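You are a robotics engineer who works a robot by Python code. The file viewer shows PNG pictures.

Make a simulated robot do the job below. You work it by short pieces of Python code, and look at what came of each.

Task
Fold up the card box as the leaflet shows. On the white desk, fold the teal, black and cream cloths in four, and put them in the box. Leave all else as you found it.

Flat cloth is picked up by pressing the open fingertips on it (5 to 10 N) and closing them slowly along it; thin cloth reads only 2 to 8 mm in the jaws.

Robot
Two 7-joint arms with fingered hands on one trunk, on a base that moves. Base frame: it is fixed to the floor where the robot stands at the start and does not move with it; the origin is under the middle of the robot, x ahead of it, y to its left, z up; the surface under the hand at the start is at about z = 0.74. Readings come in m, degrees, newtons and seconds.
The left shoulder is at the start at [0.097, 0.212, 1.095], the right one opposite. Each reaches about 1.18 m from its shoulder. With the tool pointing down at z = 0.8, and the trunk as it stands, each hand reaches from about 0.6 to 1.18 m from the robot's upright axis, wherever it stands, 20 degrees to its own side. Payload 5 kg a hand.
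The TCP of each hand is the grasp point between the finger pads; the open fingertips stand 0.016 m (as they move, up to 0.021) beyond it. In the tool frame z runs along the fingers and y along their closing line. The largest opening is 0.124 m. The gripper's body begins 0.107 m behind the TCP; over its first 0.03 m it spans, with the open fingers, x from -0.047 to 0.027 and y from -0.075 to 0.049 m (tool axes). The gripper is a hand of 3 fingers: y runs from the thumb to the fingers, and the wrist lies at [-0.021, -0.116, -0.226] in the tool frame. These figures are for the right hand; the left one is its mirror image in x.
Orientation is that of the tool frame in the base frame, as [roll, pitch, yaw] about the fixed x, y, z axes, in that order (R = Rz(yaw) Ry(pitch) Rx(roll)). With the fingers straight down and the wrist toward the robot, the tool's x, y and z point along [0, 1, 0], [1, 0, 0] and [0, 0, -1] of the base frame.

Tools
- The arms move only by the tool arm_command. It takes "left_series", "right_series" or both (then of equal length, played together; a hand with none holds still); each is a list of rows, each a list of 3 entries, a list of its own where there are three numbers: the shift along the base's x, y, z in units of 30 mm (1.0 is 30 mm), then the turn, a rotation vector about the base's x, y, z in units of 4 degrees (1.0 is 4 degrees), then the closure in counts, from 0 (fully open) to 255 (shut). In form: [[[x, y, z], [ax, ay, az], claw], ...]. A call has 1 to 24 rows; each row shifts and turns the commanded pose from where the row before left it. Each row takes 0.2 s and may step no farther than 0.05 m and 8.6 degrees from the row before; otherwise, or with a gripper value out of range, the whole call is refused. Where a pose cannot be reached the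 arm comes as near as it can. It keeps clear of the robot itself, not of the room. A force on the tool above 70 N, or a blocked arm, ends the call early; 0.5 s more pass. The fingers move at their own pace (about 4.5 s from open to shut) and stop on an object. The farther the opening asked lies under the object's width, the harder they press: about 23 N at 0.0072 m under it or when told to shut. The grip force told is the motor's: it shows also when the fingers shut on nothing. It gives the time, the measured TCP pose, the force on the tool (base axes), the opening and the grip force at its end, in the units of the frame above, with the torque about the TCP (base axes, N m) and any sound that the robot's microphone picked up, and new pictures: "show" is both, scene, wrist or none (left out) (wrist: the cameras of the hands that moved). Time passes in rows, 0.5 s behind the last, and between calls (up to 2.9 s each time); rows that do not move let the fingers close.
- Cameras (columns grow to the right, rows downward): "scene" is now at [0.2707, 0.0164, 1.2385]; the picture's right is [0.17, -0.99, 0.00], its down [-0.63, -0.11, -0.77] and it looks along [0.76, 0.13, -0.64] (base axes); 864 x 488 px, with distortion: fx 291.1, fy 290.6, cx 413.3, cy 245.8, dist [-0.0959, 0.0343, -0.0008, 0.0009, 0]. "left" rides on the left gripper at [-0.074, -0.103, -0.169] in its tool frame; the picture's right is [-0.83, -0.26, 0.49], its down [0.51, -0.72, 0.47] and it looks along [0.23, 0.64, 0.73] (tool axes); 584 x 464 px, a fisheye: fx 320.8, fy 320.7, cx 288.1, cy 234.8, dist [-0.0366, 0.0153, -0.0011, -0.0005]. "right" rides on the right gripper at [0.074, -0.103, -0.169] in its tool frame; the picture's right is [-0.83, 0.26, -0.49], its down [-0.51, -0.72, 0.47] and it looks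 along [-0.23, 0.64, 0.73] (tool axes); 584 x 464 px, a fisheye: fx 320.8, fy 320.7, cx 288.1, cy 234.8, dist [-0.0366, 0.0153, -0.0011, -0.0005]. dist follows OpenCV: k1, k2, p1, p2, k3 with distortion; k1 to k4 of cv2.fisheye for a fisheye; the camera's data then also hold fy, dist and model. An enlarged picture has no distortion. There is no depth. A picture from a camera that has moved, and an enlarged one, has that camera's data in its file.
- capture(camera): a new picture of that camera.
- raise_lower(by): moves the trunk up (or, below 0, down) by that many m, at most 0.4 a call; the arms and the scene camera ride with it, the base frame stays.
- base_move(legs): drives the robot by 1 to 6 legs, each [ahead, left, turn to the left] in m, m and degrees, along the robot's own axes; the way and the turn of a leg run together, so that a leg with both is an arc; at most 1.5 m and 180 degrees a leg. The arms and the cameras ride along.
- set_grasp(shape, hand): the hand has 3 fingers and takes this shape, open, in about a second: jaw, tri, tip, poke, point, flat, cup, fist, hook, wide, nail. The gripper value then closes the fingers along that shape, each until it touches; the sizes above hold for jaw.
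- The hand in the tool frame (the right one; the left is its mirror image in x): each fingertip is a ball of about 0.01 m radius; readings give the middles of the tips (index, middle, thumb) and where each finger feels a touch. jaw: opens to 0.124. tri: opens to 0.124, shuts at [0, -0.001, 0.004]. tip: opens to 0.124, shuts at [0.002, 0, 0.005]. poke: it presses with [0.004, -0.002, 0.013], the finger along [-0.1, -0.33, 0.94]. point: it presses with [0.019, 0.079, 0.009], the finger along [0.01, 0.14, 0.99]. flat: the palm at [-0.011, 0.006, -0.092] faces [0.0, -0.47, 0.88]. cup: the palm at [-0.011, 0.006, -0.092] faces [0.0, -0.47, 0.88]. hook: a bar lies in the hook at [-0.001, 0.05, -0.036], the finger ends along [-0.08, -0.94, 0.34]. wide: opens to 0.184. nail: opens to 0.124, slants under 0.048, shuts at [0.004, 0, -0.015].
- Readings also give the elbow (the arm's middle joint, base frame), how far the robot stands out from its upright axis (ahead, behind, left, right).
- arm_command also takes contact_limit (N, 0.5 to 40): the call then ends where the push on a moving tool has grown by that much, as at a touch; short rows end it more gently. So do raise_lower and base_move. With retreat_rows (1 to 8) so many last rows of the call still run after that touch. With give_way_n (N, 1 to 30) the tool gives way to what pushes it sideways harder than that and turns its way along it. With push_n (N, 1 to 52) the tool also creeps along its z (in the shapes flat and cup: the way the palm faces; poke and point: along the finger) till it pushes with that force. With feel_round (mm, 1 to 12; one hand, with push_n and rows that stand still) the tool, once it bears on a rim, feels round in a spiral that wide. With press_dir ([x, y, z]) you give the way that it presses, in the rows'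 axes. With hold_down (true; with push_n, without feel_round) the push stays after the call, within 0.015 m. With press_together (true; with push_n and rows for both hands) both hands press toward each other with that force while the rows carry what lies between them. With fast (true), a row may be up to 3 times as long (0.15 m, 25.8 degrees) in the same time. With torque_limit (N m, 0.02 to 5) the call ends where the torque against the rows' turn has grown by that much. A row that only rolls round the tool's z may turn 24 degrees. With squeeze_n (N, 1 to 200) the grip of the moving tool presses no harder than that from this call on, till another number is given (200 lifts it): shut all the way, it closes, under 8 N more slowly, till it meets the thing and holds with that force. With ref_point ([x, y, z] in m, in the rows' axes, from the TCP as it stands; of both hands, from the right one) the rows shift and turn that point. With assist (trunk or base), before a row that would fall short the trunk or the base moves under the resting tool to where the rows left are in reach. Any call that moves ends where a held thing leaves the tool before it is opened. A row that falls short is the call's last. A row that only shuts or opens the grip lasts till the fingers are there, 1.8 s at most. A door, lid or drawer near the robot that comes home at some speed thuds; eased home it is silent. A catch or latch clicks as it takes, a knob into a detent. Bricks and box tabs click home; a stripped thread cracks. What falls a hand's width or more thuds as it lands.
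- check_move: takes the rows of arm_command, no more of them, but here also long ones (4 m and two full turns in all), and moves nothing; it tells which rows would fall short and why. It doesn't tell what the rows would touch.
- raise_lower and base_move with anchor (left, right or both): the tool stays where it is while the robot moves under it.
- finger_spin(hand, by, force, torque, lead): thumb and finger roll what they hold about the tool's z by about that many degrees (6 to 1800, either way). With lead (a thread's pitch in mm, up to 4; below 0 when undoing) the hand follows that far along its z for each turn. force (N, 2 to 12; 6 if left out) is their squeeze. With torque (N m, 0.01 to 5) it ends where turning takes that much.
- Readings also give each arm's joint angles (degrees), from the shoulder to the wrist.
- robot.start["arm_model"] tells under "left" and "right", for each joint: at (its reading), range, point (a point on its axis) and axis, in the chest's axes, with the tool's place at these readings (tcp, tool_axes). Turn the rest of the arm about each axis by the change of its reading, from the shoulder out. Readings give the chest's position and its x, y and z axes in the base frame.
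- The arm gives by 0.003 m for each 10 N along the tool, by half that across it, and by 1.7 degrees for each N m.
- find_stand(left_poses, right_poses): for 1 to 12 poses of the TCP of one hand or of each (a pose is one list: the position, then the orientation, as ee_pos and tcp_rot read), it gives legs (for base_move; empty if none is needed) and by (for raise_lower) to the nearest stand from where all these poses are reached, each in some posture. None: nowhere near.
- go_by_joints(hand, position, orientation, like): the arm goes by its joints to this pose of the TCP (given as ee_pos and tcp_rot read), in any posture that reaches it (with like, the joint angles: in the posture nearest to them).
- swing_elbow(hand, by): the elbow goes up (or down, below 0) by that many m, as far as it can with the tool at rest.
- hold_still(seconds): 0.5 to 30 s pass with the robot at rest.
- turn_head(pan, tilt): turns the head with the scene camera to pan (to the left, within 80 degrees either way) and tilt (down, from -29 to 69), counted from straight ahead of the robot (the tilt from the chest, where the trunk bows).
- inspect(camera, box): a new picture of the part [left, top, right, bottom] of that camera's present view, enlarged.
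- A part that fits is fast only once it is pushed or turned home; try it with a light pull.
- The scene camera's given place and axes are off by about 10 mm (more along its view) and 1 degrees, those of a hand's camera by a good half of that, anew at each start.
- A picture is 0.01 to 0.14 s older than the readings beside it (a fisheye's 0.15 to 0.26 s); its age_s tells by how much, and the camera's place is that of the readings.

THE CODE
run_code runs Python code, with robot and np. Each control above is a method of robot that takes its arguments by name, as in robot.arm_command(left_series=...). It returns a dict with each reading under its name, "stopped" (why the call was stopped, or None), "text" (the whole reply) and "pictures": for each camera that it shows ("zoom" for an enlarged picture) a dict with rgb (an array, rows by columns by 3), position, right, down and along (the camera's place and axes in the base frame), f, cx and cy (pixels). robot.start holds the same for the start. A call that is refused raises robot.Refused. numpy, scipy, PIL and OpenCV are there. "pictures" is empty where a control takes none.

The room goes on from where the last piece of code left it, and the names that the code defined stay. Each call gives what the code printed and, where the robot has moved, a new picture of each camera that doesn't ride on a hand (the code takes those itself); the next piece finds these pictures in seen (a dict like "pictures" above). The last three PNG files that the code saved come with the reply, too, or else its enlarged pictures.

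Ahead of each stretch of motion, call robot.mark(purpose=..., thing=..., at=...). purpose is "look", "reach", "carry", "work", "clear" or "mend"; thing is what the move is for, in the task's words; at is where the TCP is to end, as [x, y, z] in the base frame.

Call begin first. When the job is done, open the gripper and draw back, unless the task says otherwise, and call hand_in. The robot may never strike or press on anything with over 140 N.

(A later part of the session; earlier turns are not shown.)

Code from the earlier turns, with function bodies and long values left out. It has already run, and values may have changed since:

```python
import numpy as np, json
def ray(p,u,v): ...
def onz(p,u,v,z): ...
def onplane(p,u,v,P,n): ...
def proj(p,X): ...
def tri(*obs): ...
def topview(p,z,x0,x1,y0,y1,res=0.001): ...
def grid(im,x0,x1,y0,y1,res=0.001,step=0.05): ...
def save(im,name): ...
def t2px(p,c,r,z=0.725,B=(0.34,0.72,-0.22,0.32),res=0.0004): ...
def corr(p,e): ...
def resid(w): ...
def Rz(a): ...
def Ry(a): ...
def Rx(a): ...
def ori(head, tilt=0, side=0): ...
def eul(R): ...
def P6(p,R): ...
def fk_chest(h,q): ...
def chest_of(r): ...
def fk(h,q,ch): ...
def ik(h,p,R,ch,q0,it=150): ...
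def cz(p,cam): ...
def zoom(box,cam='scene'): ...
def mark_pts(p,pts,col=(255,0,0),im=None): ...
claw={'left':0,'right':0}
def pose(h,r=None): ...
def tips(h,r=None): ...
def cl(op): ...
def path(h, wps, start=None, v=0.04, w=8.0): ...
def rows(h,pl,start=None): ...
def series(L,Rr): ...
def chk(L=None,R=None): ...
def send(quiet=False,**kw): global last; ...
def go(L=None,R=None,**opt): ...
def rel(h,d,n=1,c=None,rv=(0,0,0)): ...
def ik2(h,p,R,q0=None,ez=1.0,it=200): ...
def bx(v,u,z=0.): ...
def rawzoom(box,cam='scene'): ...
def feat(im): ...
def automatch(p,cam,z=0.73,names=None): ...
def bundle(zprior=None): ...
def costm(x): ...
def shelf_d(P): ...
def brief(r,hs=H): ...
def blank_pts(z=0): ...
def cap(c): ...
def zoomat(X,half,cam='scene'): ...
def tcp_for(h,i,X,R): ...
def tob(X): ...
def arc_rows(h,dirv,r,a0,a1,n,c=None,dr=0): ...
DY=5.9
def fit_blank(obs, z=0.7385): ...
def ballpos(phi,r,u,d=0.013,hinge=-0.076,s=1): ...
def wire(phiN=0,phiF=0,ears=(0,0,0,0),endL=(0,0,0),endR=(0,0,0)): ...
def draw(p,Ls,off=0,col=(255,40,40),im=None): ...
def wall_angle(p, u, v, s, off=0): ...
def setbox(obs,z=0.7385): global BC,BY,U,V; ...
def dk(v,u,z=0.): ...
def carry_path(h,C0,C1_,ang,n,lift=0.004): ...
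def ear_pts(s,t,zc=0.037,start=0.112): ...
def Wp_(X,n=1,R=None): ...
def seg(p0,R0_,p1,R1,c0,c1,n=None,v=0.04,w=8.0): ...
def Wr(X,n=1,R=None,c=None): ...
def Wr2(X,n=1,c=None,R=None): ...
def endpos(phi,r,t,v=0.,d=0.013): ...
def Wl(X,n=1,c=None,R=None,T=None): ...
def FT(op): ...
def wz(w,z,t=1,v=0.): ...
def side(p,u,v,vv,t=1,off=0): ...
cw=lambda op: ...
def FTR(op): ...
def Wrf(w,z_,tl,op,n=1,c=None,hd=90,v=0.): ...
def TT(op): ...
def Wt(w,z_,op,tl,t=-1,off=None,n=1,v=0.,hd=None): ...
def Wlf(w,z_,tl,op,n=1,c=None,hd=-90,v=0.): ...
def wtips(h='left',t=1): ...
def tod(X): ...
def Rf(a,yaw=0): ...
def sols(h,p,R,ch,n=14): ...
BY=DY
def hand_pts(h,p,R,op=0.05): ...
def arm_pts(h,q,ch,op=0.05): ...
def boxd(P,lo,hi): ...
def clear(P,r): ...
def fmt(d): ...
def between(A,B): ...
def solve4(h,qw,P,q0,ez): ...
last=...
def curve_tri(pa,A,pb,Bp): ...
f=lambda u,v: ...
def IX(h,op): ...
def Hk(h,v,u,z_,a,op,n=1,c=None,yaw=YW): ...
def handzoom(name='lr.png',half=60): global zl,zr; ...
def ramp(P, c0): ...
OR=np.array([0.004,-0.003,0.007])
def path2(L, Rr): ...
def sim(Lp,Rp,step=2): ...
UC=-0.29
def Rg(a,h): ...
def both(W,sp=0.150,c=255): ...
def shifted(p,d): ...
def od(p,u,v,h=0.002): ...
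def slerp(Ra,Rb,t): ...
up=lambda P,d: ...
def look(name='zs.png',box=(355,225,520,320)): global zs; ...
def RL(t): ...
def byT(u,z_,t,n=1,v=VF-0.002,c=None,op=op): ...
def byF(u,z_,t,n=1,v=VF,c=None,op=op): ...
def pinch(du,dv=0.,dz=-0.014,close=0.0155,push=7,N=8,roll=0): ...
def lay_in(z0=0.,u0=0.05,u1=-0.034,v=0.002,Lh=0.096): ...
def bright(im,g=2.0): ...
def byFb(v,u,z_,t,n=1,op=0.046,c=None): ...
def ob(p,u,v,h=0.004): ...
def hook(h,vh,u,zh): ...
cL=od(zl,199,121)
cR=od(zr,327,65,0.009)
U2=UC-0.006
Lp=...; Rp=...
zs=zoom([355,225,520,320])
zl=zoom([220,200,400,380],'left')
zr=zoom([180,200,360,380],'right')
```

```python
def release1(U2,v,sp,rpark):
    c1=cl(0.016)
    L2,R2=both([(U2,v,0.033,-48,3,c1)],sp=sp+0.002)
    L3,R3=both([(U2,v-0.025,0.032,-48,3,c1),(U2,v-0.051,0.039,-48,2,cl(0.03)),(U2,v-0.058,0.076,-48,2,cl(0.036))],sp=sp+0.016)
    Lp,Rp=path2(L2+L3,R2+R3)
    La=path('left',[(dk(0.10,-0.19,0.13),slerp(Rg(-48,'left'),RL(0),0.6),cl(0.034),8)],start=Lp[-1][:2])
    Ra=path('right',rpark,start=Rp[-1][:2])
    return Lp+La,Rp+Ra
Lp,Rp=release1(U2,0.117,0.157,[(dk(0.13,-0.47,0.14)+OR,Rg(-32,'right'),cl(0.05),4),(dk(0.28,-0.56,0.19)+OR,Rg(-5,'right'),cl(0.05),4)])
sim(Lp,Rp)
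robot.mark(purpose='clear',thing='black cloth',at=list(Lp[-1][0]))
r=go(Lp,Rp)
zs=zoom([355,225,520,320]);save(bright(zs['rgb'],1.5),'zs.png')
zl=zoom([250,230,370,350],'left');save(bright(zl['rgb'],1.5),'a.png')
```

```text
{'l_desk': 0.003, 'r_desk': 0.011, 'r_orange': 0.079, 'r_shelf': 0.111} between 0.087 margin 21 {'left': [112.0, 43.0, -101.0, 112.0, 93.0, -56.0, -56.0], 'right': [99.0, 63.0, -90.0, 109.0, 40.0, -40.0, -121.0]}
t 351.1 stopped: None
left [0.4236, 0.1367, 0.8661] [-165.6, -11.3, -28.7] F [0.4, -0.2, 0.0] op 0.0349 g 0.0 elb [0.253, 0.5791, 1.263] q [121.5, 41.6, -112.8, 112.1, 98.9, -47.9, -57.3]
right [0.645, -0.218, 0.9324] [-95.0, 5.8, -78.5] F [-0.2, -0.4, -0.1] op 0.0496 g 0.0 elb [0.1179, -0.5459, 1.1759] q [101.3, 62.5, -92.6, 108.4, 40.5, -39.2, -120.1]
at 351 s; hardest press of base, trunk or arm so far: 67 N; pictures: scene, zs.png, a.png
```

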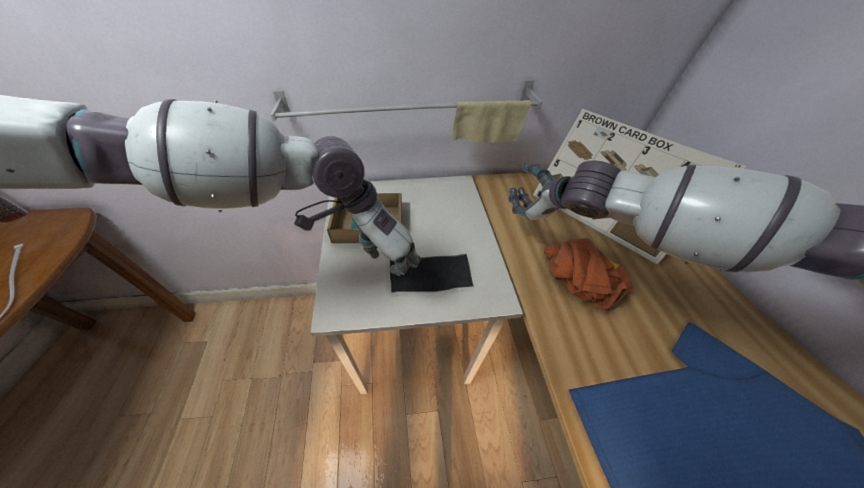

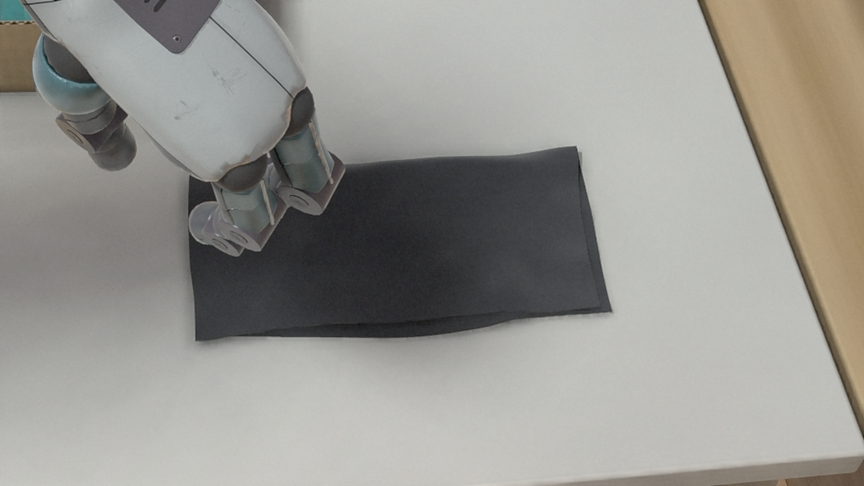

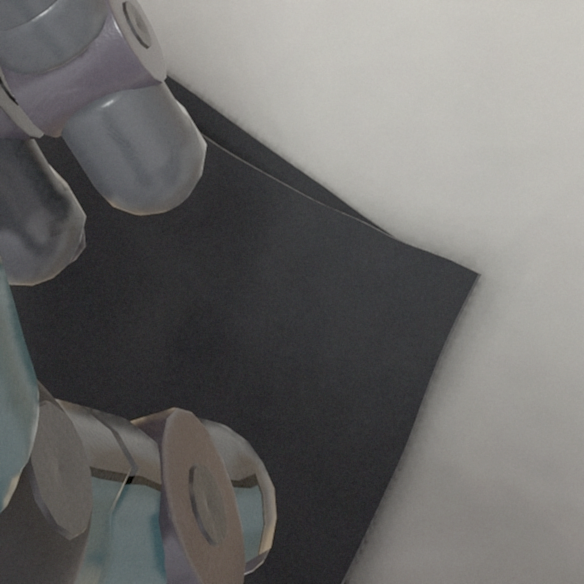

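```python
print([od(zs,*p,0.003) for p in((196,340),(611,312),(577,146),(596,235),(587,235),(190,177))])
VF=0.146;RV=RL(-1)
pT=dk(VF,-0.398,0.034)
Lp=path('left',[(dk(0.138,-0.34,0.095),slerp(pose('left')[1],RV,0.75),None,5),(dk(VF,-0.392,0.055),RV,None,3),(pT,RV,None,2)])
robot.mark(purpose='reach',thing='black cloth: right edge',at=list(pT))
r=go(Lp,None)
print([tod(x).round(4) for x in tips('left')])
zl=zoom([190,180,390,380],'left');save(bright(zl['rgb'],1.5),'a.png')
```

```text
[array([ 0.094 , -0.1964]), array([ 0.0903, -0.4118]), array([ 0.2005, -0.4178]), array([ 0.1389, -0.4149]), array([ 0.1394, -0.41  ]), array([ 0.1993, -0.1979])]
t 353.6 stopped: None
left [0.4897, -0.0683, 0.7715] [-179.1, -0.2, 5.7] F [0.0, 0.1, 0.0] op 0.0349 g 0.1 elb [0.3311, 0.4138, 1.1789] q [109.9, 19.6, -111.1, 87.7, 99.1, -32.0, -24.1]
[array([ 0.1367, -0.4252,  0.0299]), array([ 0.1609, -0.4251,  0.0293]), array([ 0.1457, -0.3707,  0.031 ])]
at 354 s; hardest press of base, trunk or arm so far: 67 N; pictures: scene, a.png
```

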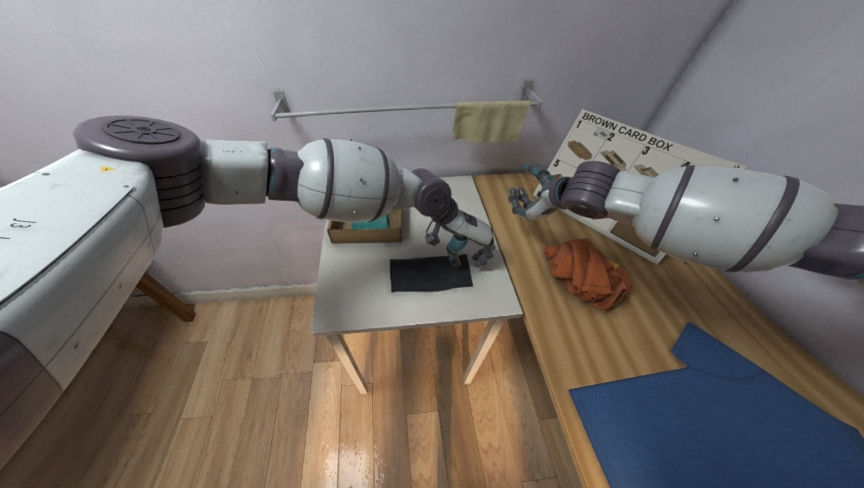

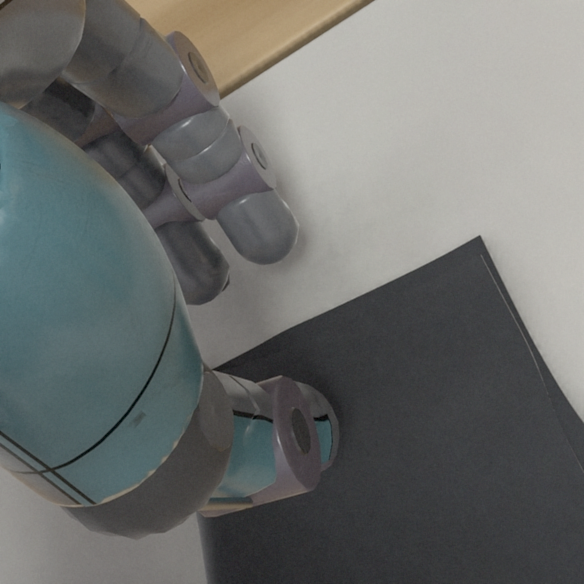

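```python
e_=od(zl,290,327,0.001);print(e_,od(zl,480,236,0.001))
du=np.clip((e_[1]+0.037)-tod(tips('left')[2])[1],-0.006,0.006);print(du)
robot.mark(purpose='work',thing='black cloth: pinch up its right edge',at=list(pose('left')[0]-[0,0,0.02]))
r=pinch(du,dz=-0.016,close=0.019,N=8,roll=0.7)
print([tod(x).round(4) for x in tips('left')])
zl=zoom([210,190,390,370],'left');save(bright(zl['rgb'],1.5),'a.png')
zz=zoom([425,235,500,305]);save(bright(zz['rgb'],1.5),'b.png')
```

```text
[ 0.1494 -0.4106] [ 0.0871 -0.4071]
-0.0028963830690027503
t 357.8 stopped: None
left [0.4888, -0.0527, 0.7498] [-179.9, -0.1, 5.7] F [1.1, -1.2, 9.2] op 0.0088 g 15.1 elb [0.323, 0.4282, 1.1582] q [107.1, 21.3, -110.1, 87.2, 98.6, -31.5, -26.8]
   left_mean force : [0.26, -1.35, 7.82]
   left_touch : [[-0.014, 0.0111, 0.0161], None, None]
   right_mean force : [-0.34, -0.24, -0.03]
[array([ 0.1374, -0.3938,  0.0085]), array([ 0.162 , -0.3925,  0.0105]), array([ 0.1454, -0.3746,  0.0118])]
at 358 s; hardest press of base, trunk or arm so far: 67 N; pictures: scene, a.png, b.png
```

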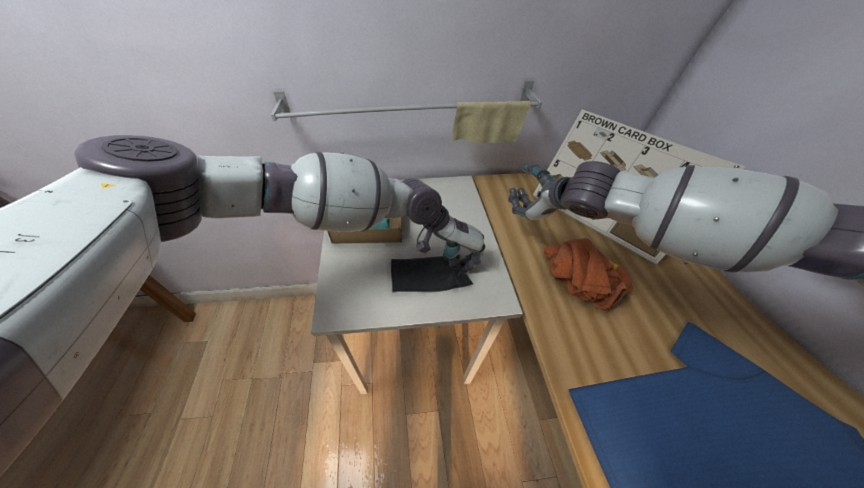

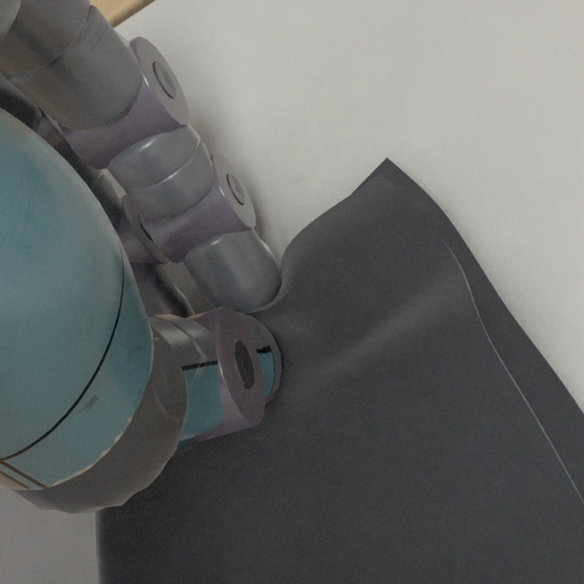

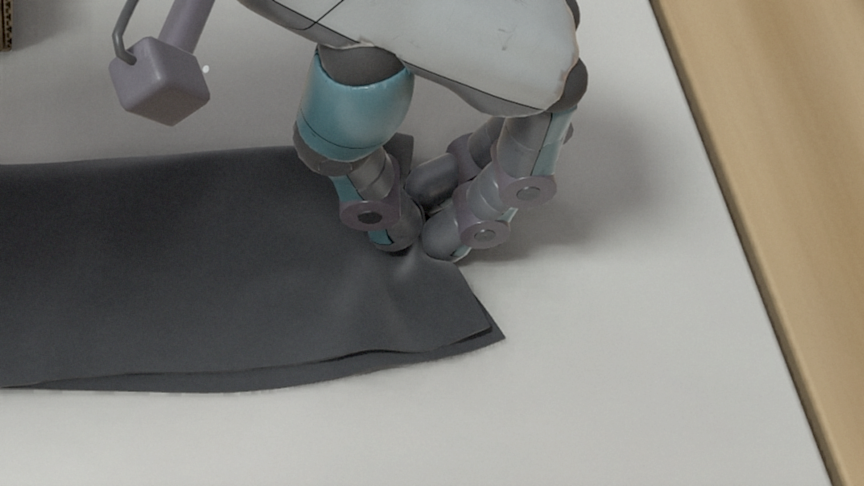

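```python
Lp=path('left',[(dk(VF,-0.381,0.036),RL(0),255,2),(dk(VF,-0.360,0.066),RL(6),255,2),(dk(VF,-0.326,0.086),RL(14),255,2)])
robot.mark(purpose='work',thing='black cloth: second fold',at=list(dk(VF,-0.226,0.03)))
r=go(Lp,None)
zl=zoom([190,150,450,410],'left');save(bright(zl['rgb'],1.5),'a.png')
zs=zoom((375,225,500,310));save(bright(zs['rgb'],1.5),'b.png')
```

```text
t 359.8 stopped: None
left [0.482, 0.0056, 0.8184] [166.4, 0.0, 6.2] F [0.2, 0.0, 0.2] op 0.0063 g 15.0 elb [0.2682, 0.5371, 1.1391] q [102.2, 35.8, -99.2, 96.8, 108.3, -29.2, -41.9]
at 360 s; hardest press of base, trunk or arm so far: 67 N; pictures: scene, a.png, b.png
```

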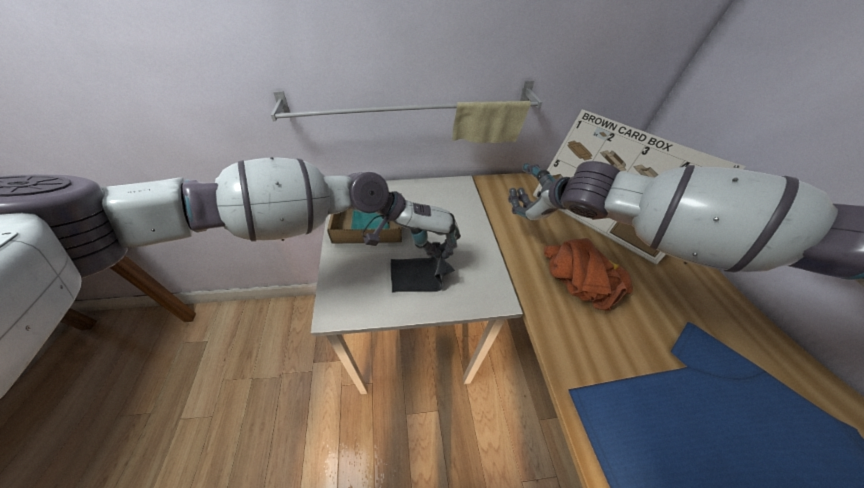

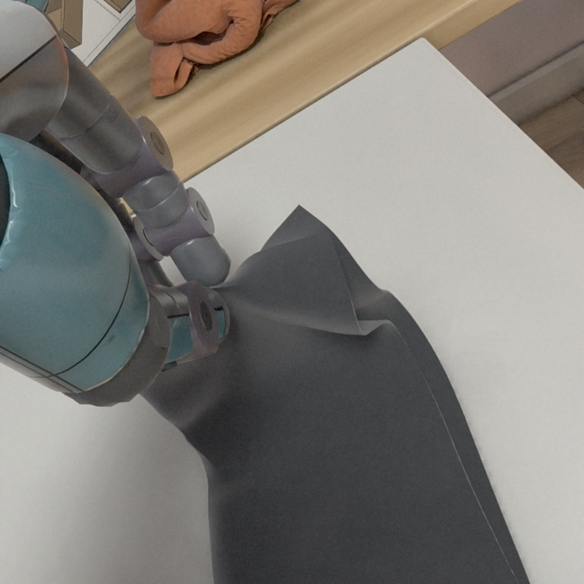

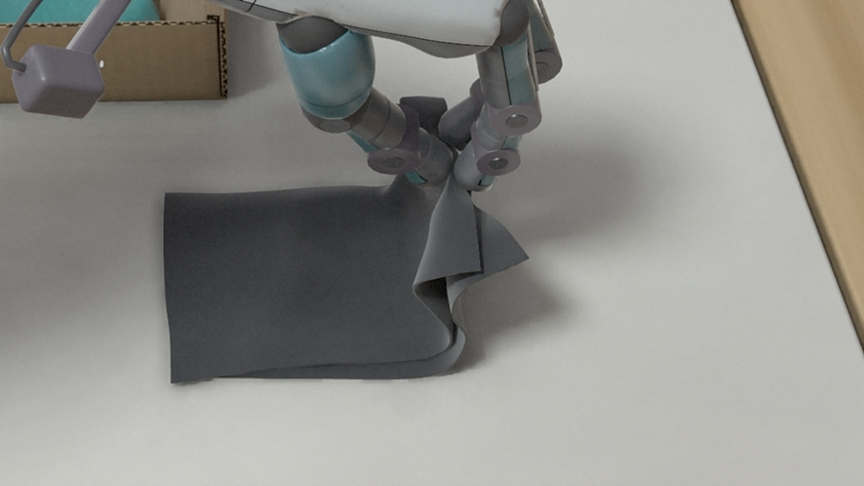

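```python
print('left edge',od(zs,165,193,0.005),od(zs,171,383))
Lp=path('left',[(dk(VF,-0.290,0.082),RL(23),255,2),(dk(VF,-0.258,0.066),RL(32),255,2),(dk(VF,-0.238,0.047),RL(38),255,2),(dk(VF,-0.229,0.033),RL(42),255,2)])
r=go(Lp,None)
zl=zoom([190,150,450,410],'left');save(bright(zl['rgb'],1.5),'a.png')
zs=zoom((365,235,470,310));save(bright(zs['rgb'],1.6),'b.png')
```

```text
left edge [ 0.2016 -0.1996] [ 0.0941 -0.1973]
t 362.7 stopped: None
left [0.4724, 0.0999, 0.7693] [137.8, 0.1, 5.7] F [-0.3, 0.3, 0.4] op 0.0063 g 15.0 elb [0.124, 0.59, 0.973] q [66.7, 43.3, -64.2, 87.8, 143.0, -43.4, -96.4]
at 363 s; hardest press of base, trunk or arm so far: 67 N; pictures: scene, a.png, b.png
```

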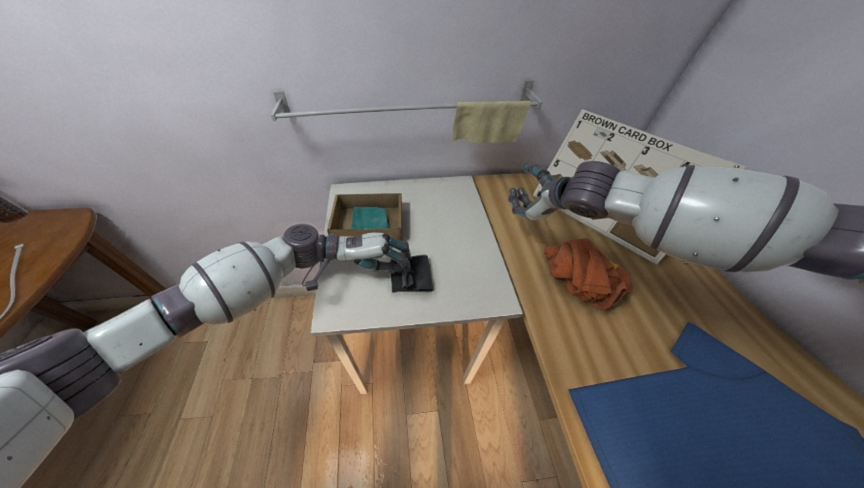

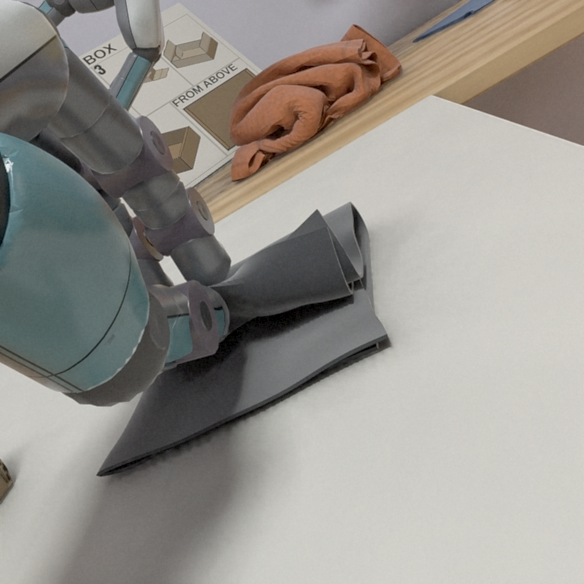

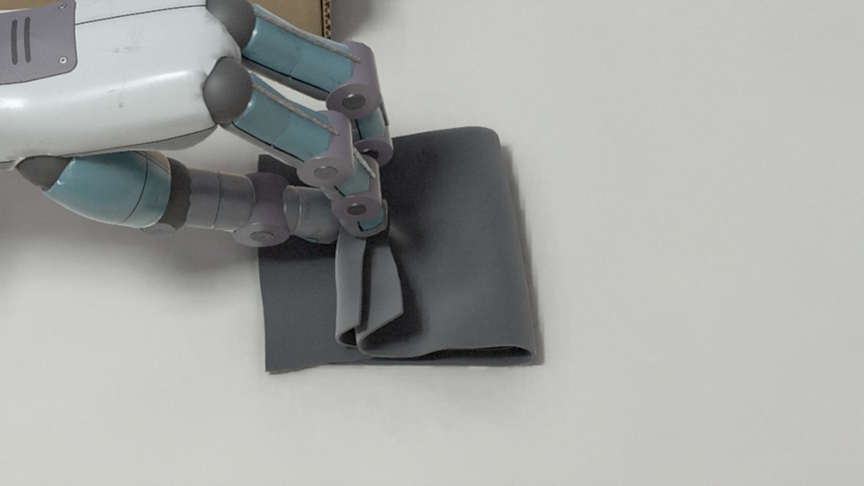

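```python
print('spine',od(zs,532,355,0.005),od(zs,499,135,0.01),'left',od(zs,259,155,0.004),od(zs,265,373))
for n,a,b in(('L4 corner',(403,314),(318,210)),('L3 corner',(360,324),(327,226)),('L3 loop',(338,340),(352,294)),('L4 loop',(358,347),(361,279)),('spine',(532,355),(351,203)),('corner',(265,373),(390,345))):
    X,e=tri((zs,*a),(zl,*b));print(n,tod(X).round(4),e)
print(tod(pose('left')[0]),[tod(x).round(4) for x in tips('left')])
```

```text
spine [ 0.0891 -0.3046] [ 0.1982 -0.3051] left [ 0.2018 -0.1999] [ 0.0928 -0.1972]
L4 corner [ 0.0935 -0.253   0.0316] [0.0024, 0.0024]
L3 corner [ 0.092  -0.2359  0.0292] [0.0024, 0.0024]
L3 loop [ 0.0974 -0.2269  0.0072] [0.0041, 0.0041]
L4 loop [ 0.0929 -0.2345  0.0075] [0.0043, 0.0043]
spine [ 0.0825 -0.3033  0.0132] [0.0013, 0.0013]
corner [ 0.0909 -0.1967 -0.0003] [0.0028, 0.0028]
[ 0.1456 -0.2293  0.0328] [array([ 0.1368, -0.2407,  0.0367]), array([ 0.1612, -0.237 ,  0.0355]), array([ 0.1442, -0.2247,  0.0259])]
at 363 s; hardest press of base, trunk or arm so far: 67 N; pictures: none, as the robot has not moved
```

```python
o=0.018
Lp=path('left',[(dk(VF,-0.225,0.031),RL(40),255,1),byT(-0.214,0.020,30,4,v=VF-0.001,c=cl(o),op=o),byF(-0.235,0.033,18,3,v=VF+0.003,op=o),byF(-0.205,0.030,12,2,v=VF+0.003,op=o),byF(-0.18,0.032,8,2,v=VF+0.003,op=o),byF(-0.172,0.06,4,2,v=VF+0.003,op=o),byF(-0.21,0.08,0,2,v=VF+0.003,op=o),byF(-0.26,0.07,-2,2,v=VF+0.003,op=o)])
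sim(Lp,None)
robot.mark(purpose='work',thing='black cloth: finish second fold, smooth its edge',at=list(Lp[-1][0]))
r=go(Lp,None)
zz=zoom([368,240,448,305]);save(bright(zz['rgb'],1.6),'b.png')
zl=zoom([210,210,440,440],'left');save(bright(zl['rgb'],1.6),'a.png')
```

```text
{'l_desk': 0.007, 'l_box': 0.081} between 0.237 margin 24 {'left': [98.0, 39.0, -90.0, 100.0, 91.0, -49.0, -30.0], 'right': [101.0, 62.0, -93.0, 108.0, 40.0, -39.0, -120.0]}
t 366.9 stopped: None
left [0.4747, 0.0879, 0.8118] [-178.0, -0.2, 6.0] F [0.2, 0.3, 0.3] op 0.0191 g 0.0 elb [0.2582, 0.5589, 1.159] q [104.8, 39.0, -99.0, 99.5, 95.1, -43.6, -30.4]
at 367 s; hardest press of base, trunk or arm so far: 67 N; pictures: scene, b.png, a.png
```

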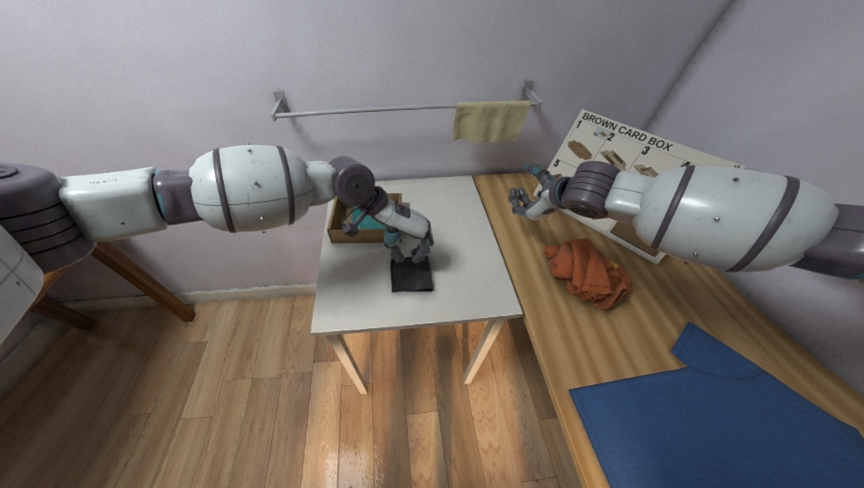

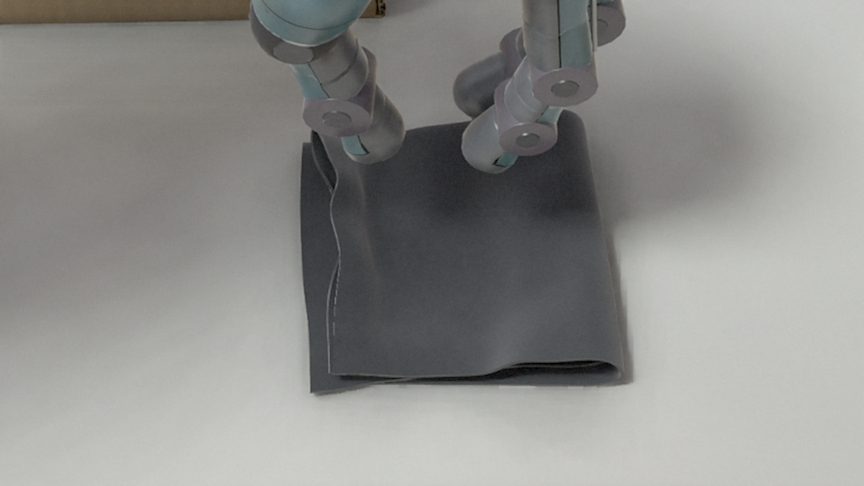

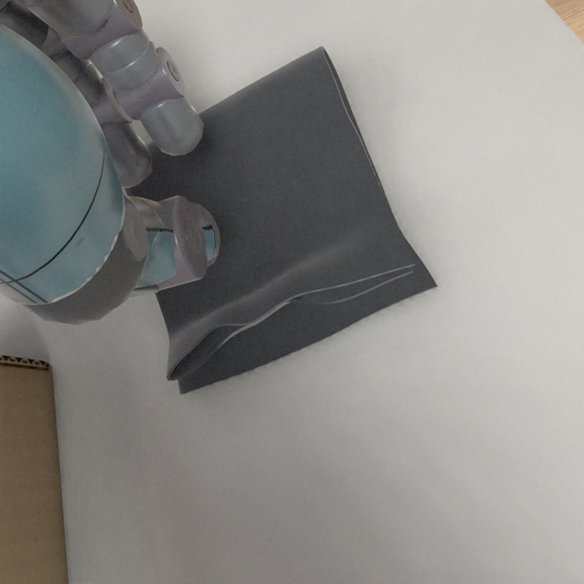

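```python
def stroke(v,u,yaw=0,op0=None,op1=0.066,tilt=-4):
    Rk=ori(DY-90+yaw,tilt);d=-Rk[:,1]*[1,1,0];d/=np.linalg.norm(d);pk=dk(v,u,0.024)
    go(path('left',[(pk+[0,0,0.02],Rk,None,2),(pk,Rk,None,2)]),None)
    c0=claw['left'];c1=cl(op1);N=10;s=(op1-last['left_opening'])/2
    rw=rel('left',[0,0,0],3,c0)
    for k in range(1,N+1): rw+=rel('left',d*s/N,1,int(c0+(c1-c0)*k/N))
    rw+=rel('left',[0,0,0],1,c1)
    return send(left_series=rw,push_n=5)
print('far edge',od(zz,440,125,0.012),od(zz,303,143,0.003),'spine',od(zz,620,372,0.005),od(zz,585,150,0.008))
robot.mark(purpose='work',thing='black cloth: smooth the corner down',at=list(dk(0.183,-0.23,0.018)))
r=stroke(0.181,-0.255,op1=0.066)
print([tod(x).round(4) for x in tips('left')])
zz=zoom([368,240,448,305]);save(bright(zz['rgb'],1.6),'b.png')
zl=zoom([230,140,460,370],'left');save(bright(zl['rgb'],1.6),'a.png')
```

```text
far edge [ 0.1985 -0.2512] [ 0.2018 -0.1993] spine [ 0.0894 -0.3047] [ 0.1846 -0.3046]
t 368.2 stopped: None
left [0.5102, 0.0764, 0.7606] [-176.2, 0.2, 5.9] F [0.3, 0.2, 0.1] op 0.0191 g 0.1 elb [0.2759, 0.52, 1.133] q [101.6, 33.6, -99.3, 89.6, 96.9, -43.7, -35.7]
t 371.5 stopped: None
left [0.5085, 0.1005, 0.7551] [-176.6, 0.1, 6.0] F [-0.4, 0.0, 6.1] op 0.0701 g 0.0 elb [0.264, 0.537, 1.127] q [100.4, 35.9, -98.3, 90.1, 97.5, -43.9, -38.3]
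[array([ 0.1722, -0.2793,  0.0109]), array([ 0.1962, -0.2769,  0.0111]), array([ 0.1814, -0.1887,  0.0179])]
at 371 s; hardest press of base, trunk or arm so far: 67 N; pictures: scene, b.png, a.png
```

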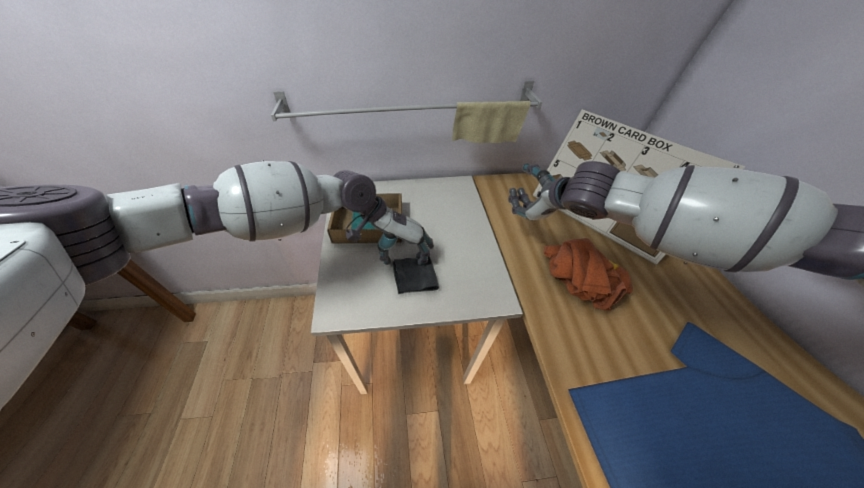

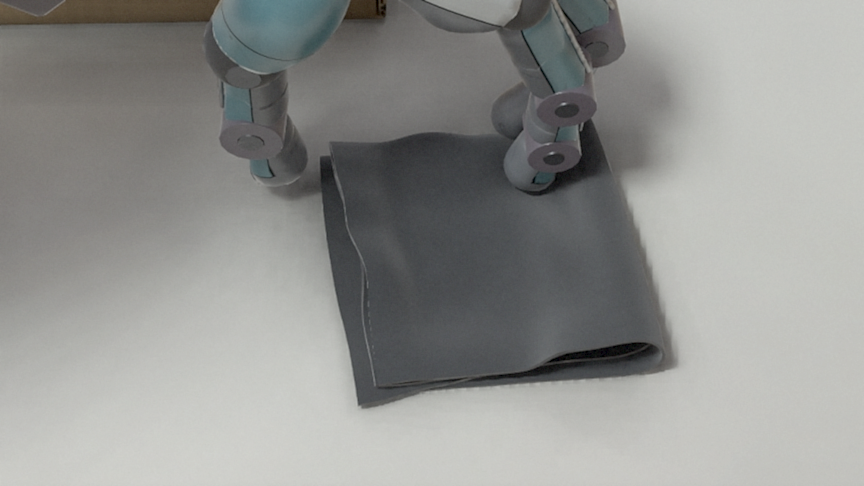

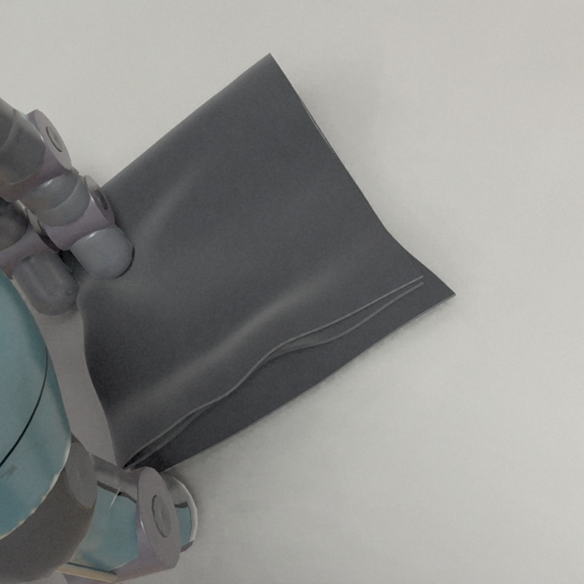

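```python
def to_spine(sA,sB,op=0.028):
    d=sB-sA;yaw=np.degrees(np.arctan2(d[1],d[0]));print('yaw',yaw)
    Rk=ori(DY-90+yaw,-1);return yaw,Rk
sA=od(zz,660,355,0.006);sB=od(zz,608,165,0.008);print(sA,sB,od(zl,269,54,0.006),od(zl,105,184,0.008))
yaw,Rk=to_spine(sA,sB)
vm=0.146;um=sA[1]+(vm-sA[0])*np.tan(np.radians(yaw))+0.003
ps=dk(vm-0.001,um+0.008,0.04);p,R=pose('left')
Lp=path('left',[(p+[0,0,0.026],R,cl(0.05),2),(dk(0.155,um+0.025,0.048),Rk,cl(0.028),4),(ps,Rk,cl(0.028),2)])
robot.mark(purpose='reach',thing='black cloth: folded edge',at=list(ps-[0,0,0.025]))
r=go(Lp,None)
print([tod(x).round(4) for x in tips('left')])
zz=zoom([378,245,458,305]);save(bright(zz['rgb'],1.6),'b.png')
zl=zoom([200,170,440,410],'left');save(bright(zl['rgb'],1.6),'a.png')
```

```text
[ 0.0944 -0.32  ] [ 0.1771 -0.3129] [ 0.0872 -0.3256] [ 0.1655 -0.3114]
yaw 4.9069524961985795
t 373.6 stopped: None
left [0.4792, 0.0248, 0.7745] [-178.5, -0.2, 10.4] F [0.3, 0.0, 0.7] op 0.0267 g 0.1 elb [0.282, 0.5109, 1.1331] q [102.0, 32.3, -99.8, 96.0, 86.7, -39.8, -19.3]
[array([ 0.1375, -0.329 ,  0.0325]), array([ 0.1623, -0.3271,  0.032 ]), array([ 0.1429, -0.2799,  0.0345])]
at 374 s; hardest press of base, trunk or arm so far: 67 N; pictures: scene, b.png, a.png
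```

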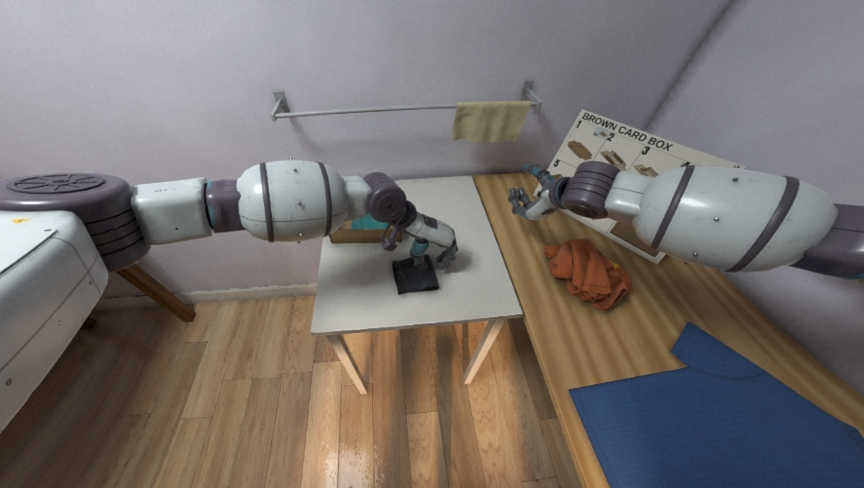

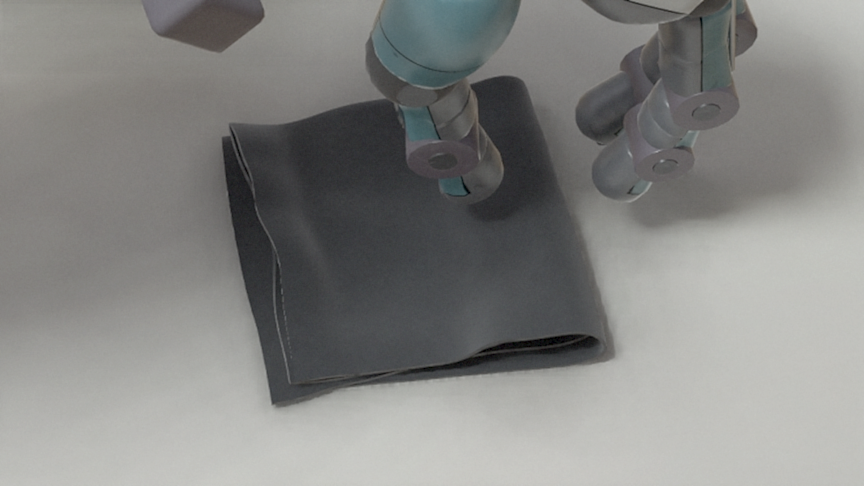

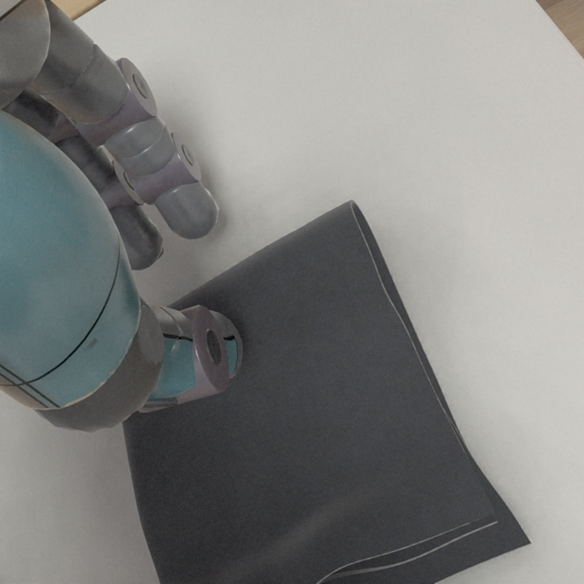

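```python
sp_=od(zl,220,272,0.005);print('spine (left cam)',sp_,od(zl,352,201,0.005))
du=(sp_[1]+0.031)-tod(tips('left')[2])[1];print(du)
robot.mark(purpose='work',thing='black cloth: pinch the folded edge',at=list(pose('left')[0]-[0,0,0.024]))
r=pinch(np.clip(du,-0.006,0.006),dv=0.0,dz=-0.017,close=0.011,N=7)
if r['left_opening']>0.004 and not r['stopped']:
    d=tod(pose('left')[0]);Rb=ori(BY-90,0)
    Lp=path('left',[(dk(d[0],d[1]+0.006,0.045),Rk,255,2),(dk(d[0],d[1]+0.027,0.09),Rk,255,2),(dk(d[0]+0.005,d[1]+0.06,0.135),slerp(Rk,Rb,0.3),255,2),(dk(0.19,-0.17,0.178),slerp(Rk,Rb,0.7),255,3)])
    robot.mark(purpose='carry',thing='black cloth',at=list(bx(0,-0.02,0.04)))
    r=go(Lp,None)
zz=zoomat(pose('left')[0]-[0,0,0.04],40);save(bright(zz['rgb'],1.6),'b.png')
zl=zoom([170,170,430,430],'left');save(bright(zl['rgb'],1.6),'a.png')
```

```text
spine (left cam) [ 0.1437 -0.3159] [ 0.087  -0.3202]
-0.004956447604169689
t 377.4 stopped: None
left [0.4774, 0.0304, 0.7525] [-178.4, -0.2, 10.3] F [-0.1, 0.4, 7.4] op 0.0 g 14.9 elb [0.279, 0.5111, 1.123] q [100.8, 32.2, -100.8, 94.9, 86.4, -38.3, -20.6]
   left_mean force : [-0.17, 0.47, 8.16]
   right_mean force : [-0.42, -0.19, 0.04]
at 378 s; hardest press of base, trunk or arm so far: 67 N; pictures: scene, b.png, a.png
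```

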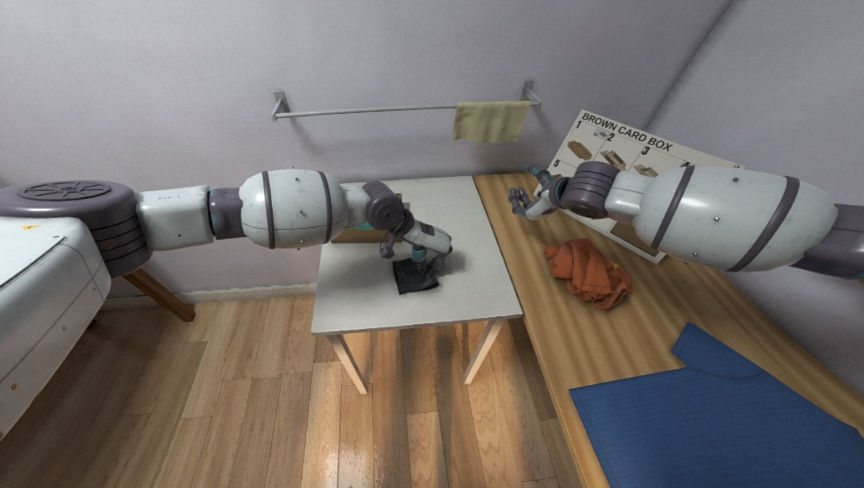

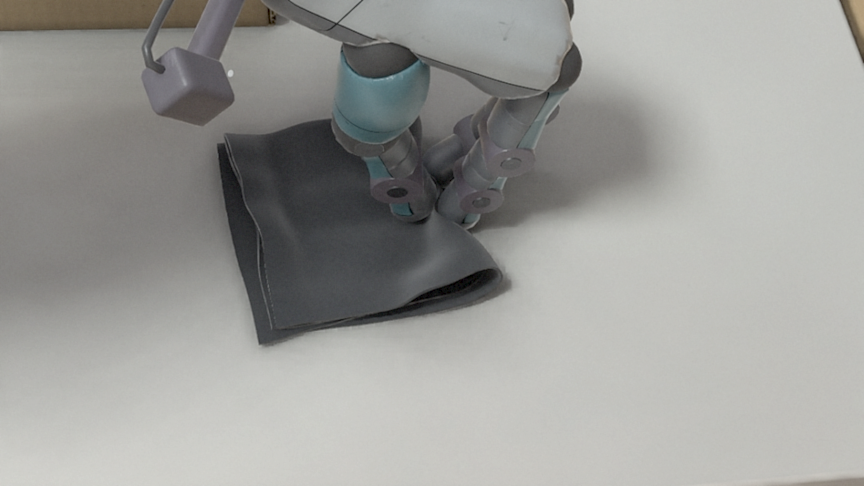

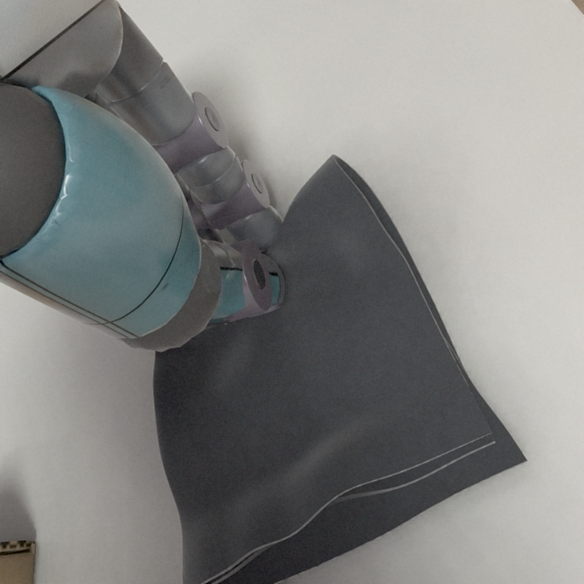

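```python
print([tod(x).round(4) for x in tips('left')],last['left_fingertips'],last.get('left_touch'))
zz=zoomat(pose('left')[0],12);save(bright(zz['rgb'],1.8),'b.png')
zl=zoom([250,240,330,320],'left');save(bright(zl['rgb'],1.8),'a.png')
```

```text
[array([ 0.1363, -0.3049,  0.0097]), array([ 0.1588, -0.3009,  0.01  ]), array([ 0.1425, -0.2857,  0.0126])] [[-0.0076, 0.0056, 0.0061], [0.0152, 0.0033, 0.006], [0.0001, -0.0132, 0.0038]] None
at 378 s; hardest press of base, trunk or arm so far: 67 N; pictures: b.png, a.png
```

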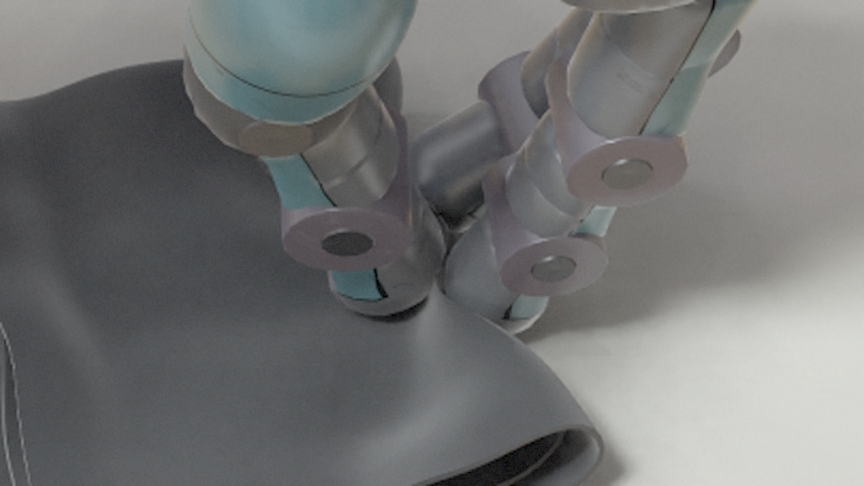

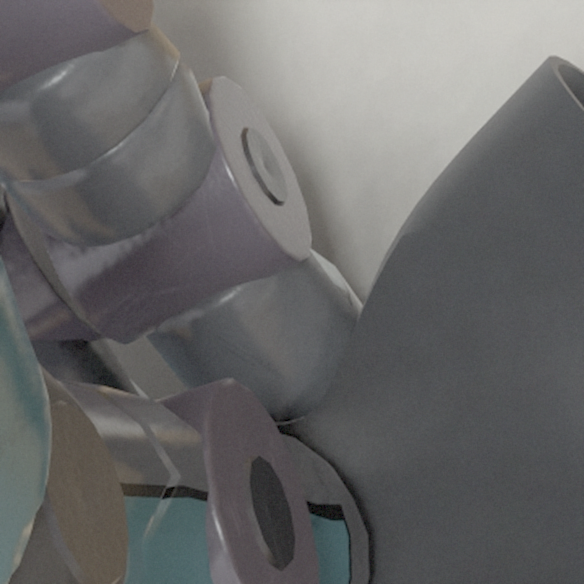

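```python
p,R=pose('left');d0=tod(p)
robot.mark(purpose='mend',thing='black cloth: pinch the folded edge again',at=list(p))
Lp=path('left',[(p+[0,0,0.012],R,cl(0.012),2),(dk(d0[0]-0.001,-0.3035,0.032),Rk,cl(0.034),4),(dk(d0[0]-0.001,-0.3035,0.032),Rk,cl(0.034),1)])
r=go(Lp,None)
print([tod(x).round(4) for x in tips('left')])
zz=zoom([378,245,458,305]);save(bright(zz['rgb'],1.6),'b.png')
zl=zoom([200,170,440,410],'left');save(bright(zl['rgb'],1.6),'a.png')
```

```text
t 379.2 stopped: None
left [0.4771, 0.0257, 0.765] [-179.0, -0.1, 10.9] F [-0.1, 0.2, 0.1] op 0.0336 g 0.1 elb [0.2791, 0.5132, 1.1271] q [101.2, 32.5, -100.0, 96.0, 85.9, -38.6, -18.9]
[array([ 0.1359, -0.3321,  0.0231]), array([ 0.1608, -0.329 ,  0.0233]), array([ 0.1401, -0.2774,  0.0262])]
at 379 s; hardest press of base, trunk or arm so far: 67 N; pictures: scene, b.png, a.png
```

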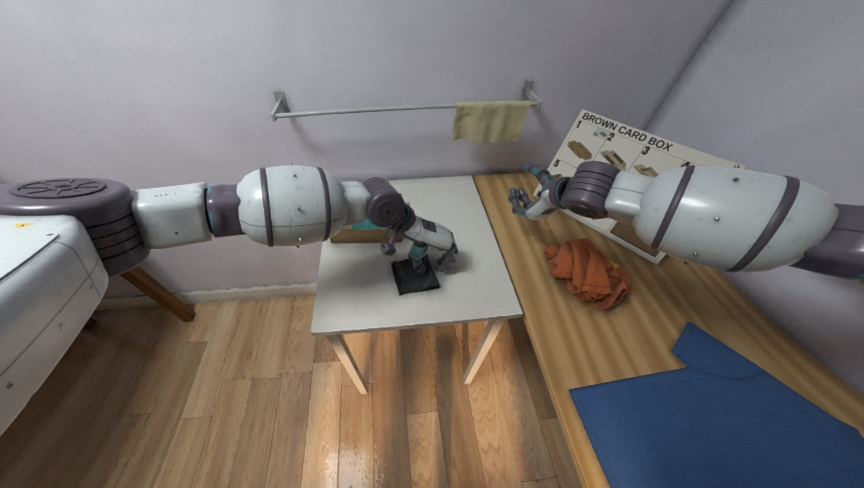

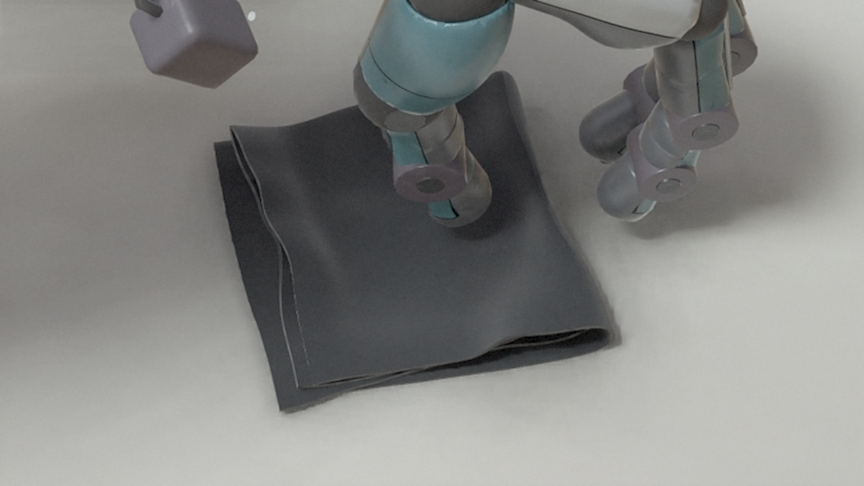

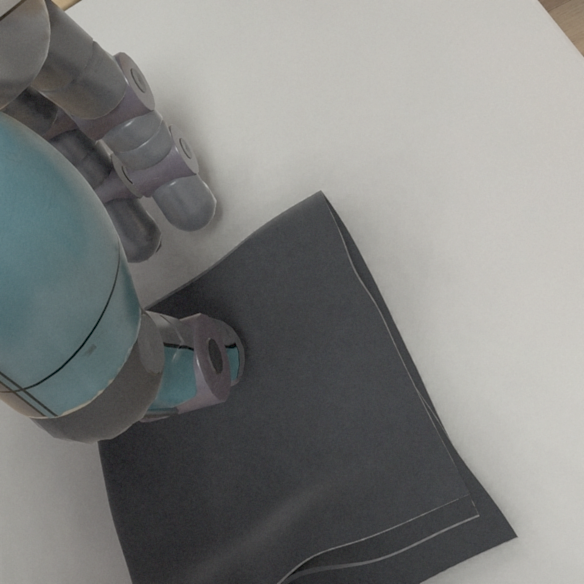

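```python
sp_=od(zl,212,268,0.006);print('spine (left cam)',sp_,od(zl,320,191,0.005),od(zl,150,305,0.006))
du=(sp_[1]+0.040)-tod(tips('left')[2])[1];print(du)
r=pinch(np.clip(du,-0.006,0.009),dv=0.002,dz=-0.008,close=0.0145,N=8)
def lift_bundle(name):
    global r,Rb
    d=tod(pose('left')[0]);Rb=ori(BY-90,0);Rk=pose('left')[1]
    Lp=path('left',[(dk(d[0],d[1]+0.006,0.045),Rk,255,2),(dk(d[0]-0.003,d[1]+0.027,0.09),Rk,255,2),(dk(d[0]+0.002,d[1]+0.06,0.135),slerp(Rk,Rb,0.3),255,2),(dk(0.19,-0.17,0.178),slerp(Rk,Rb,0.7),255,3)])
    robot.mark(purpose='carry',thing=name,at=list(bx(0,-0.02,0.04)))
    r=go(Lp,None)
if r['left_opening']>0.004 and not r['stopped']: lift_bundle('black cloth')
zz=zoomat(pose('left')[0]-[0,0,0.04],40);save(bright(zz['rgb'],1.6),'b.png')
zl=zoom([170,170,430,430],'left');save(bright(zl['rgb'],1.6),'a.png')
```

```text
spine (left cam) [ 0.1405 -0.3127] [ 0.0933 -0.324 ] [ 0.1685 -0.309 ]
0.004652687150776491
t 383.2 stopped: None
left [0.4772, 0.0448, 0.7531] [-179.0, -0.1, 11.0] F [0.0, -0.2, 7.2] op 0.0 g 15.0 elb [0.2701, 0.525, 1.12] q [99.8, 34.1, -99.6, 95.8, 86.4, -38.4, -21.3]
   left_mean force : [-0.2, -0.86, 7.89]
   right_mean force : [-0.34, -0.18, -0.11]
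at 383 s; hardest press of base, trunk or arm so far: 67 N; pictures: scene, b.png, a.png
```

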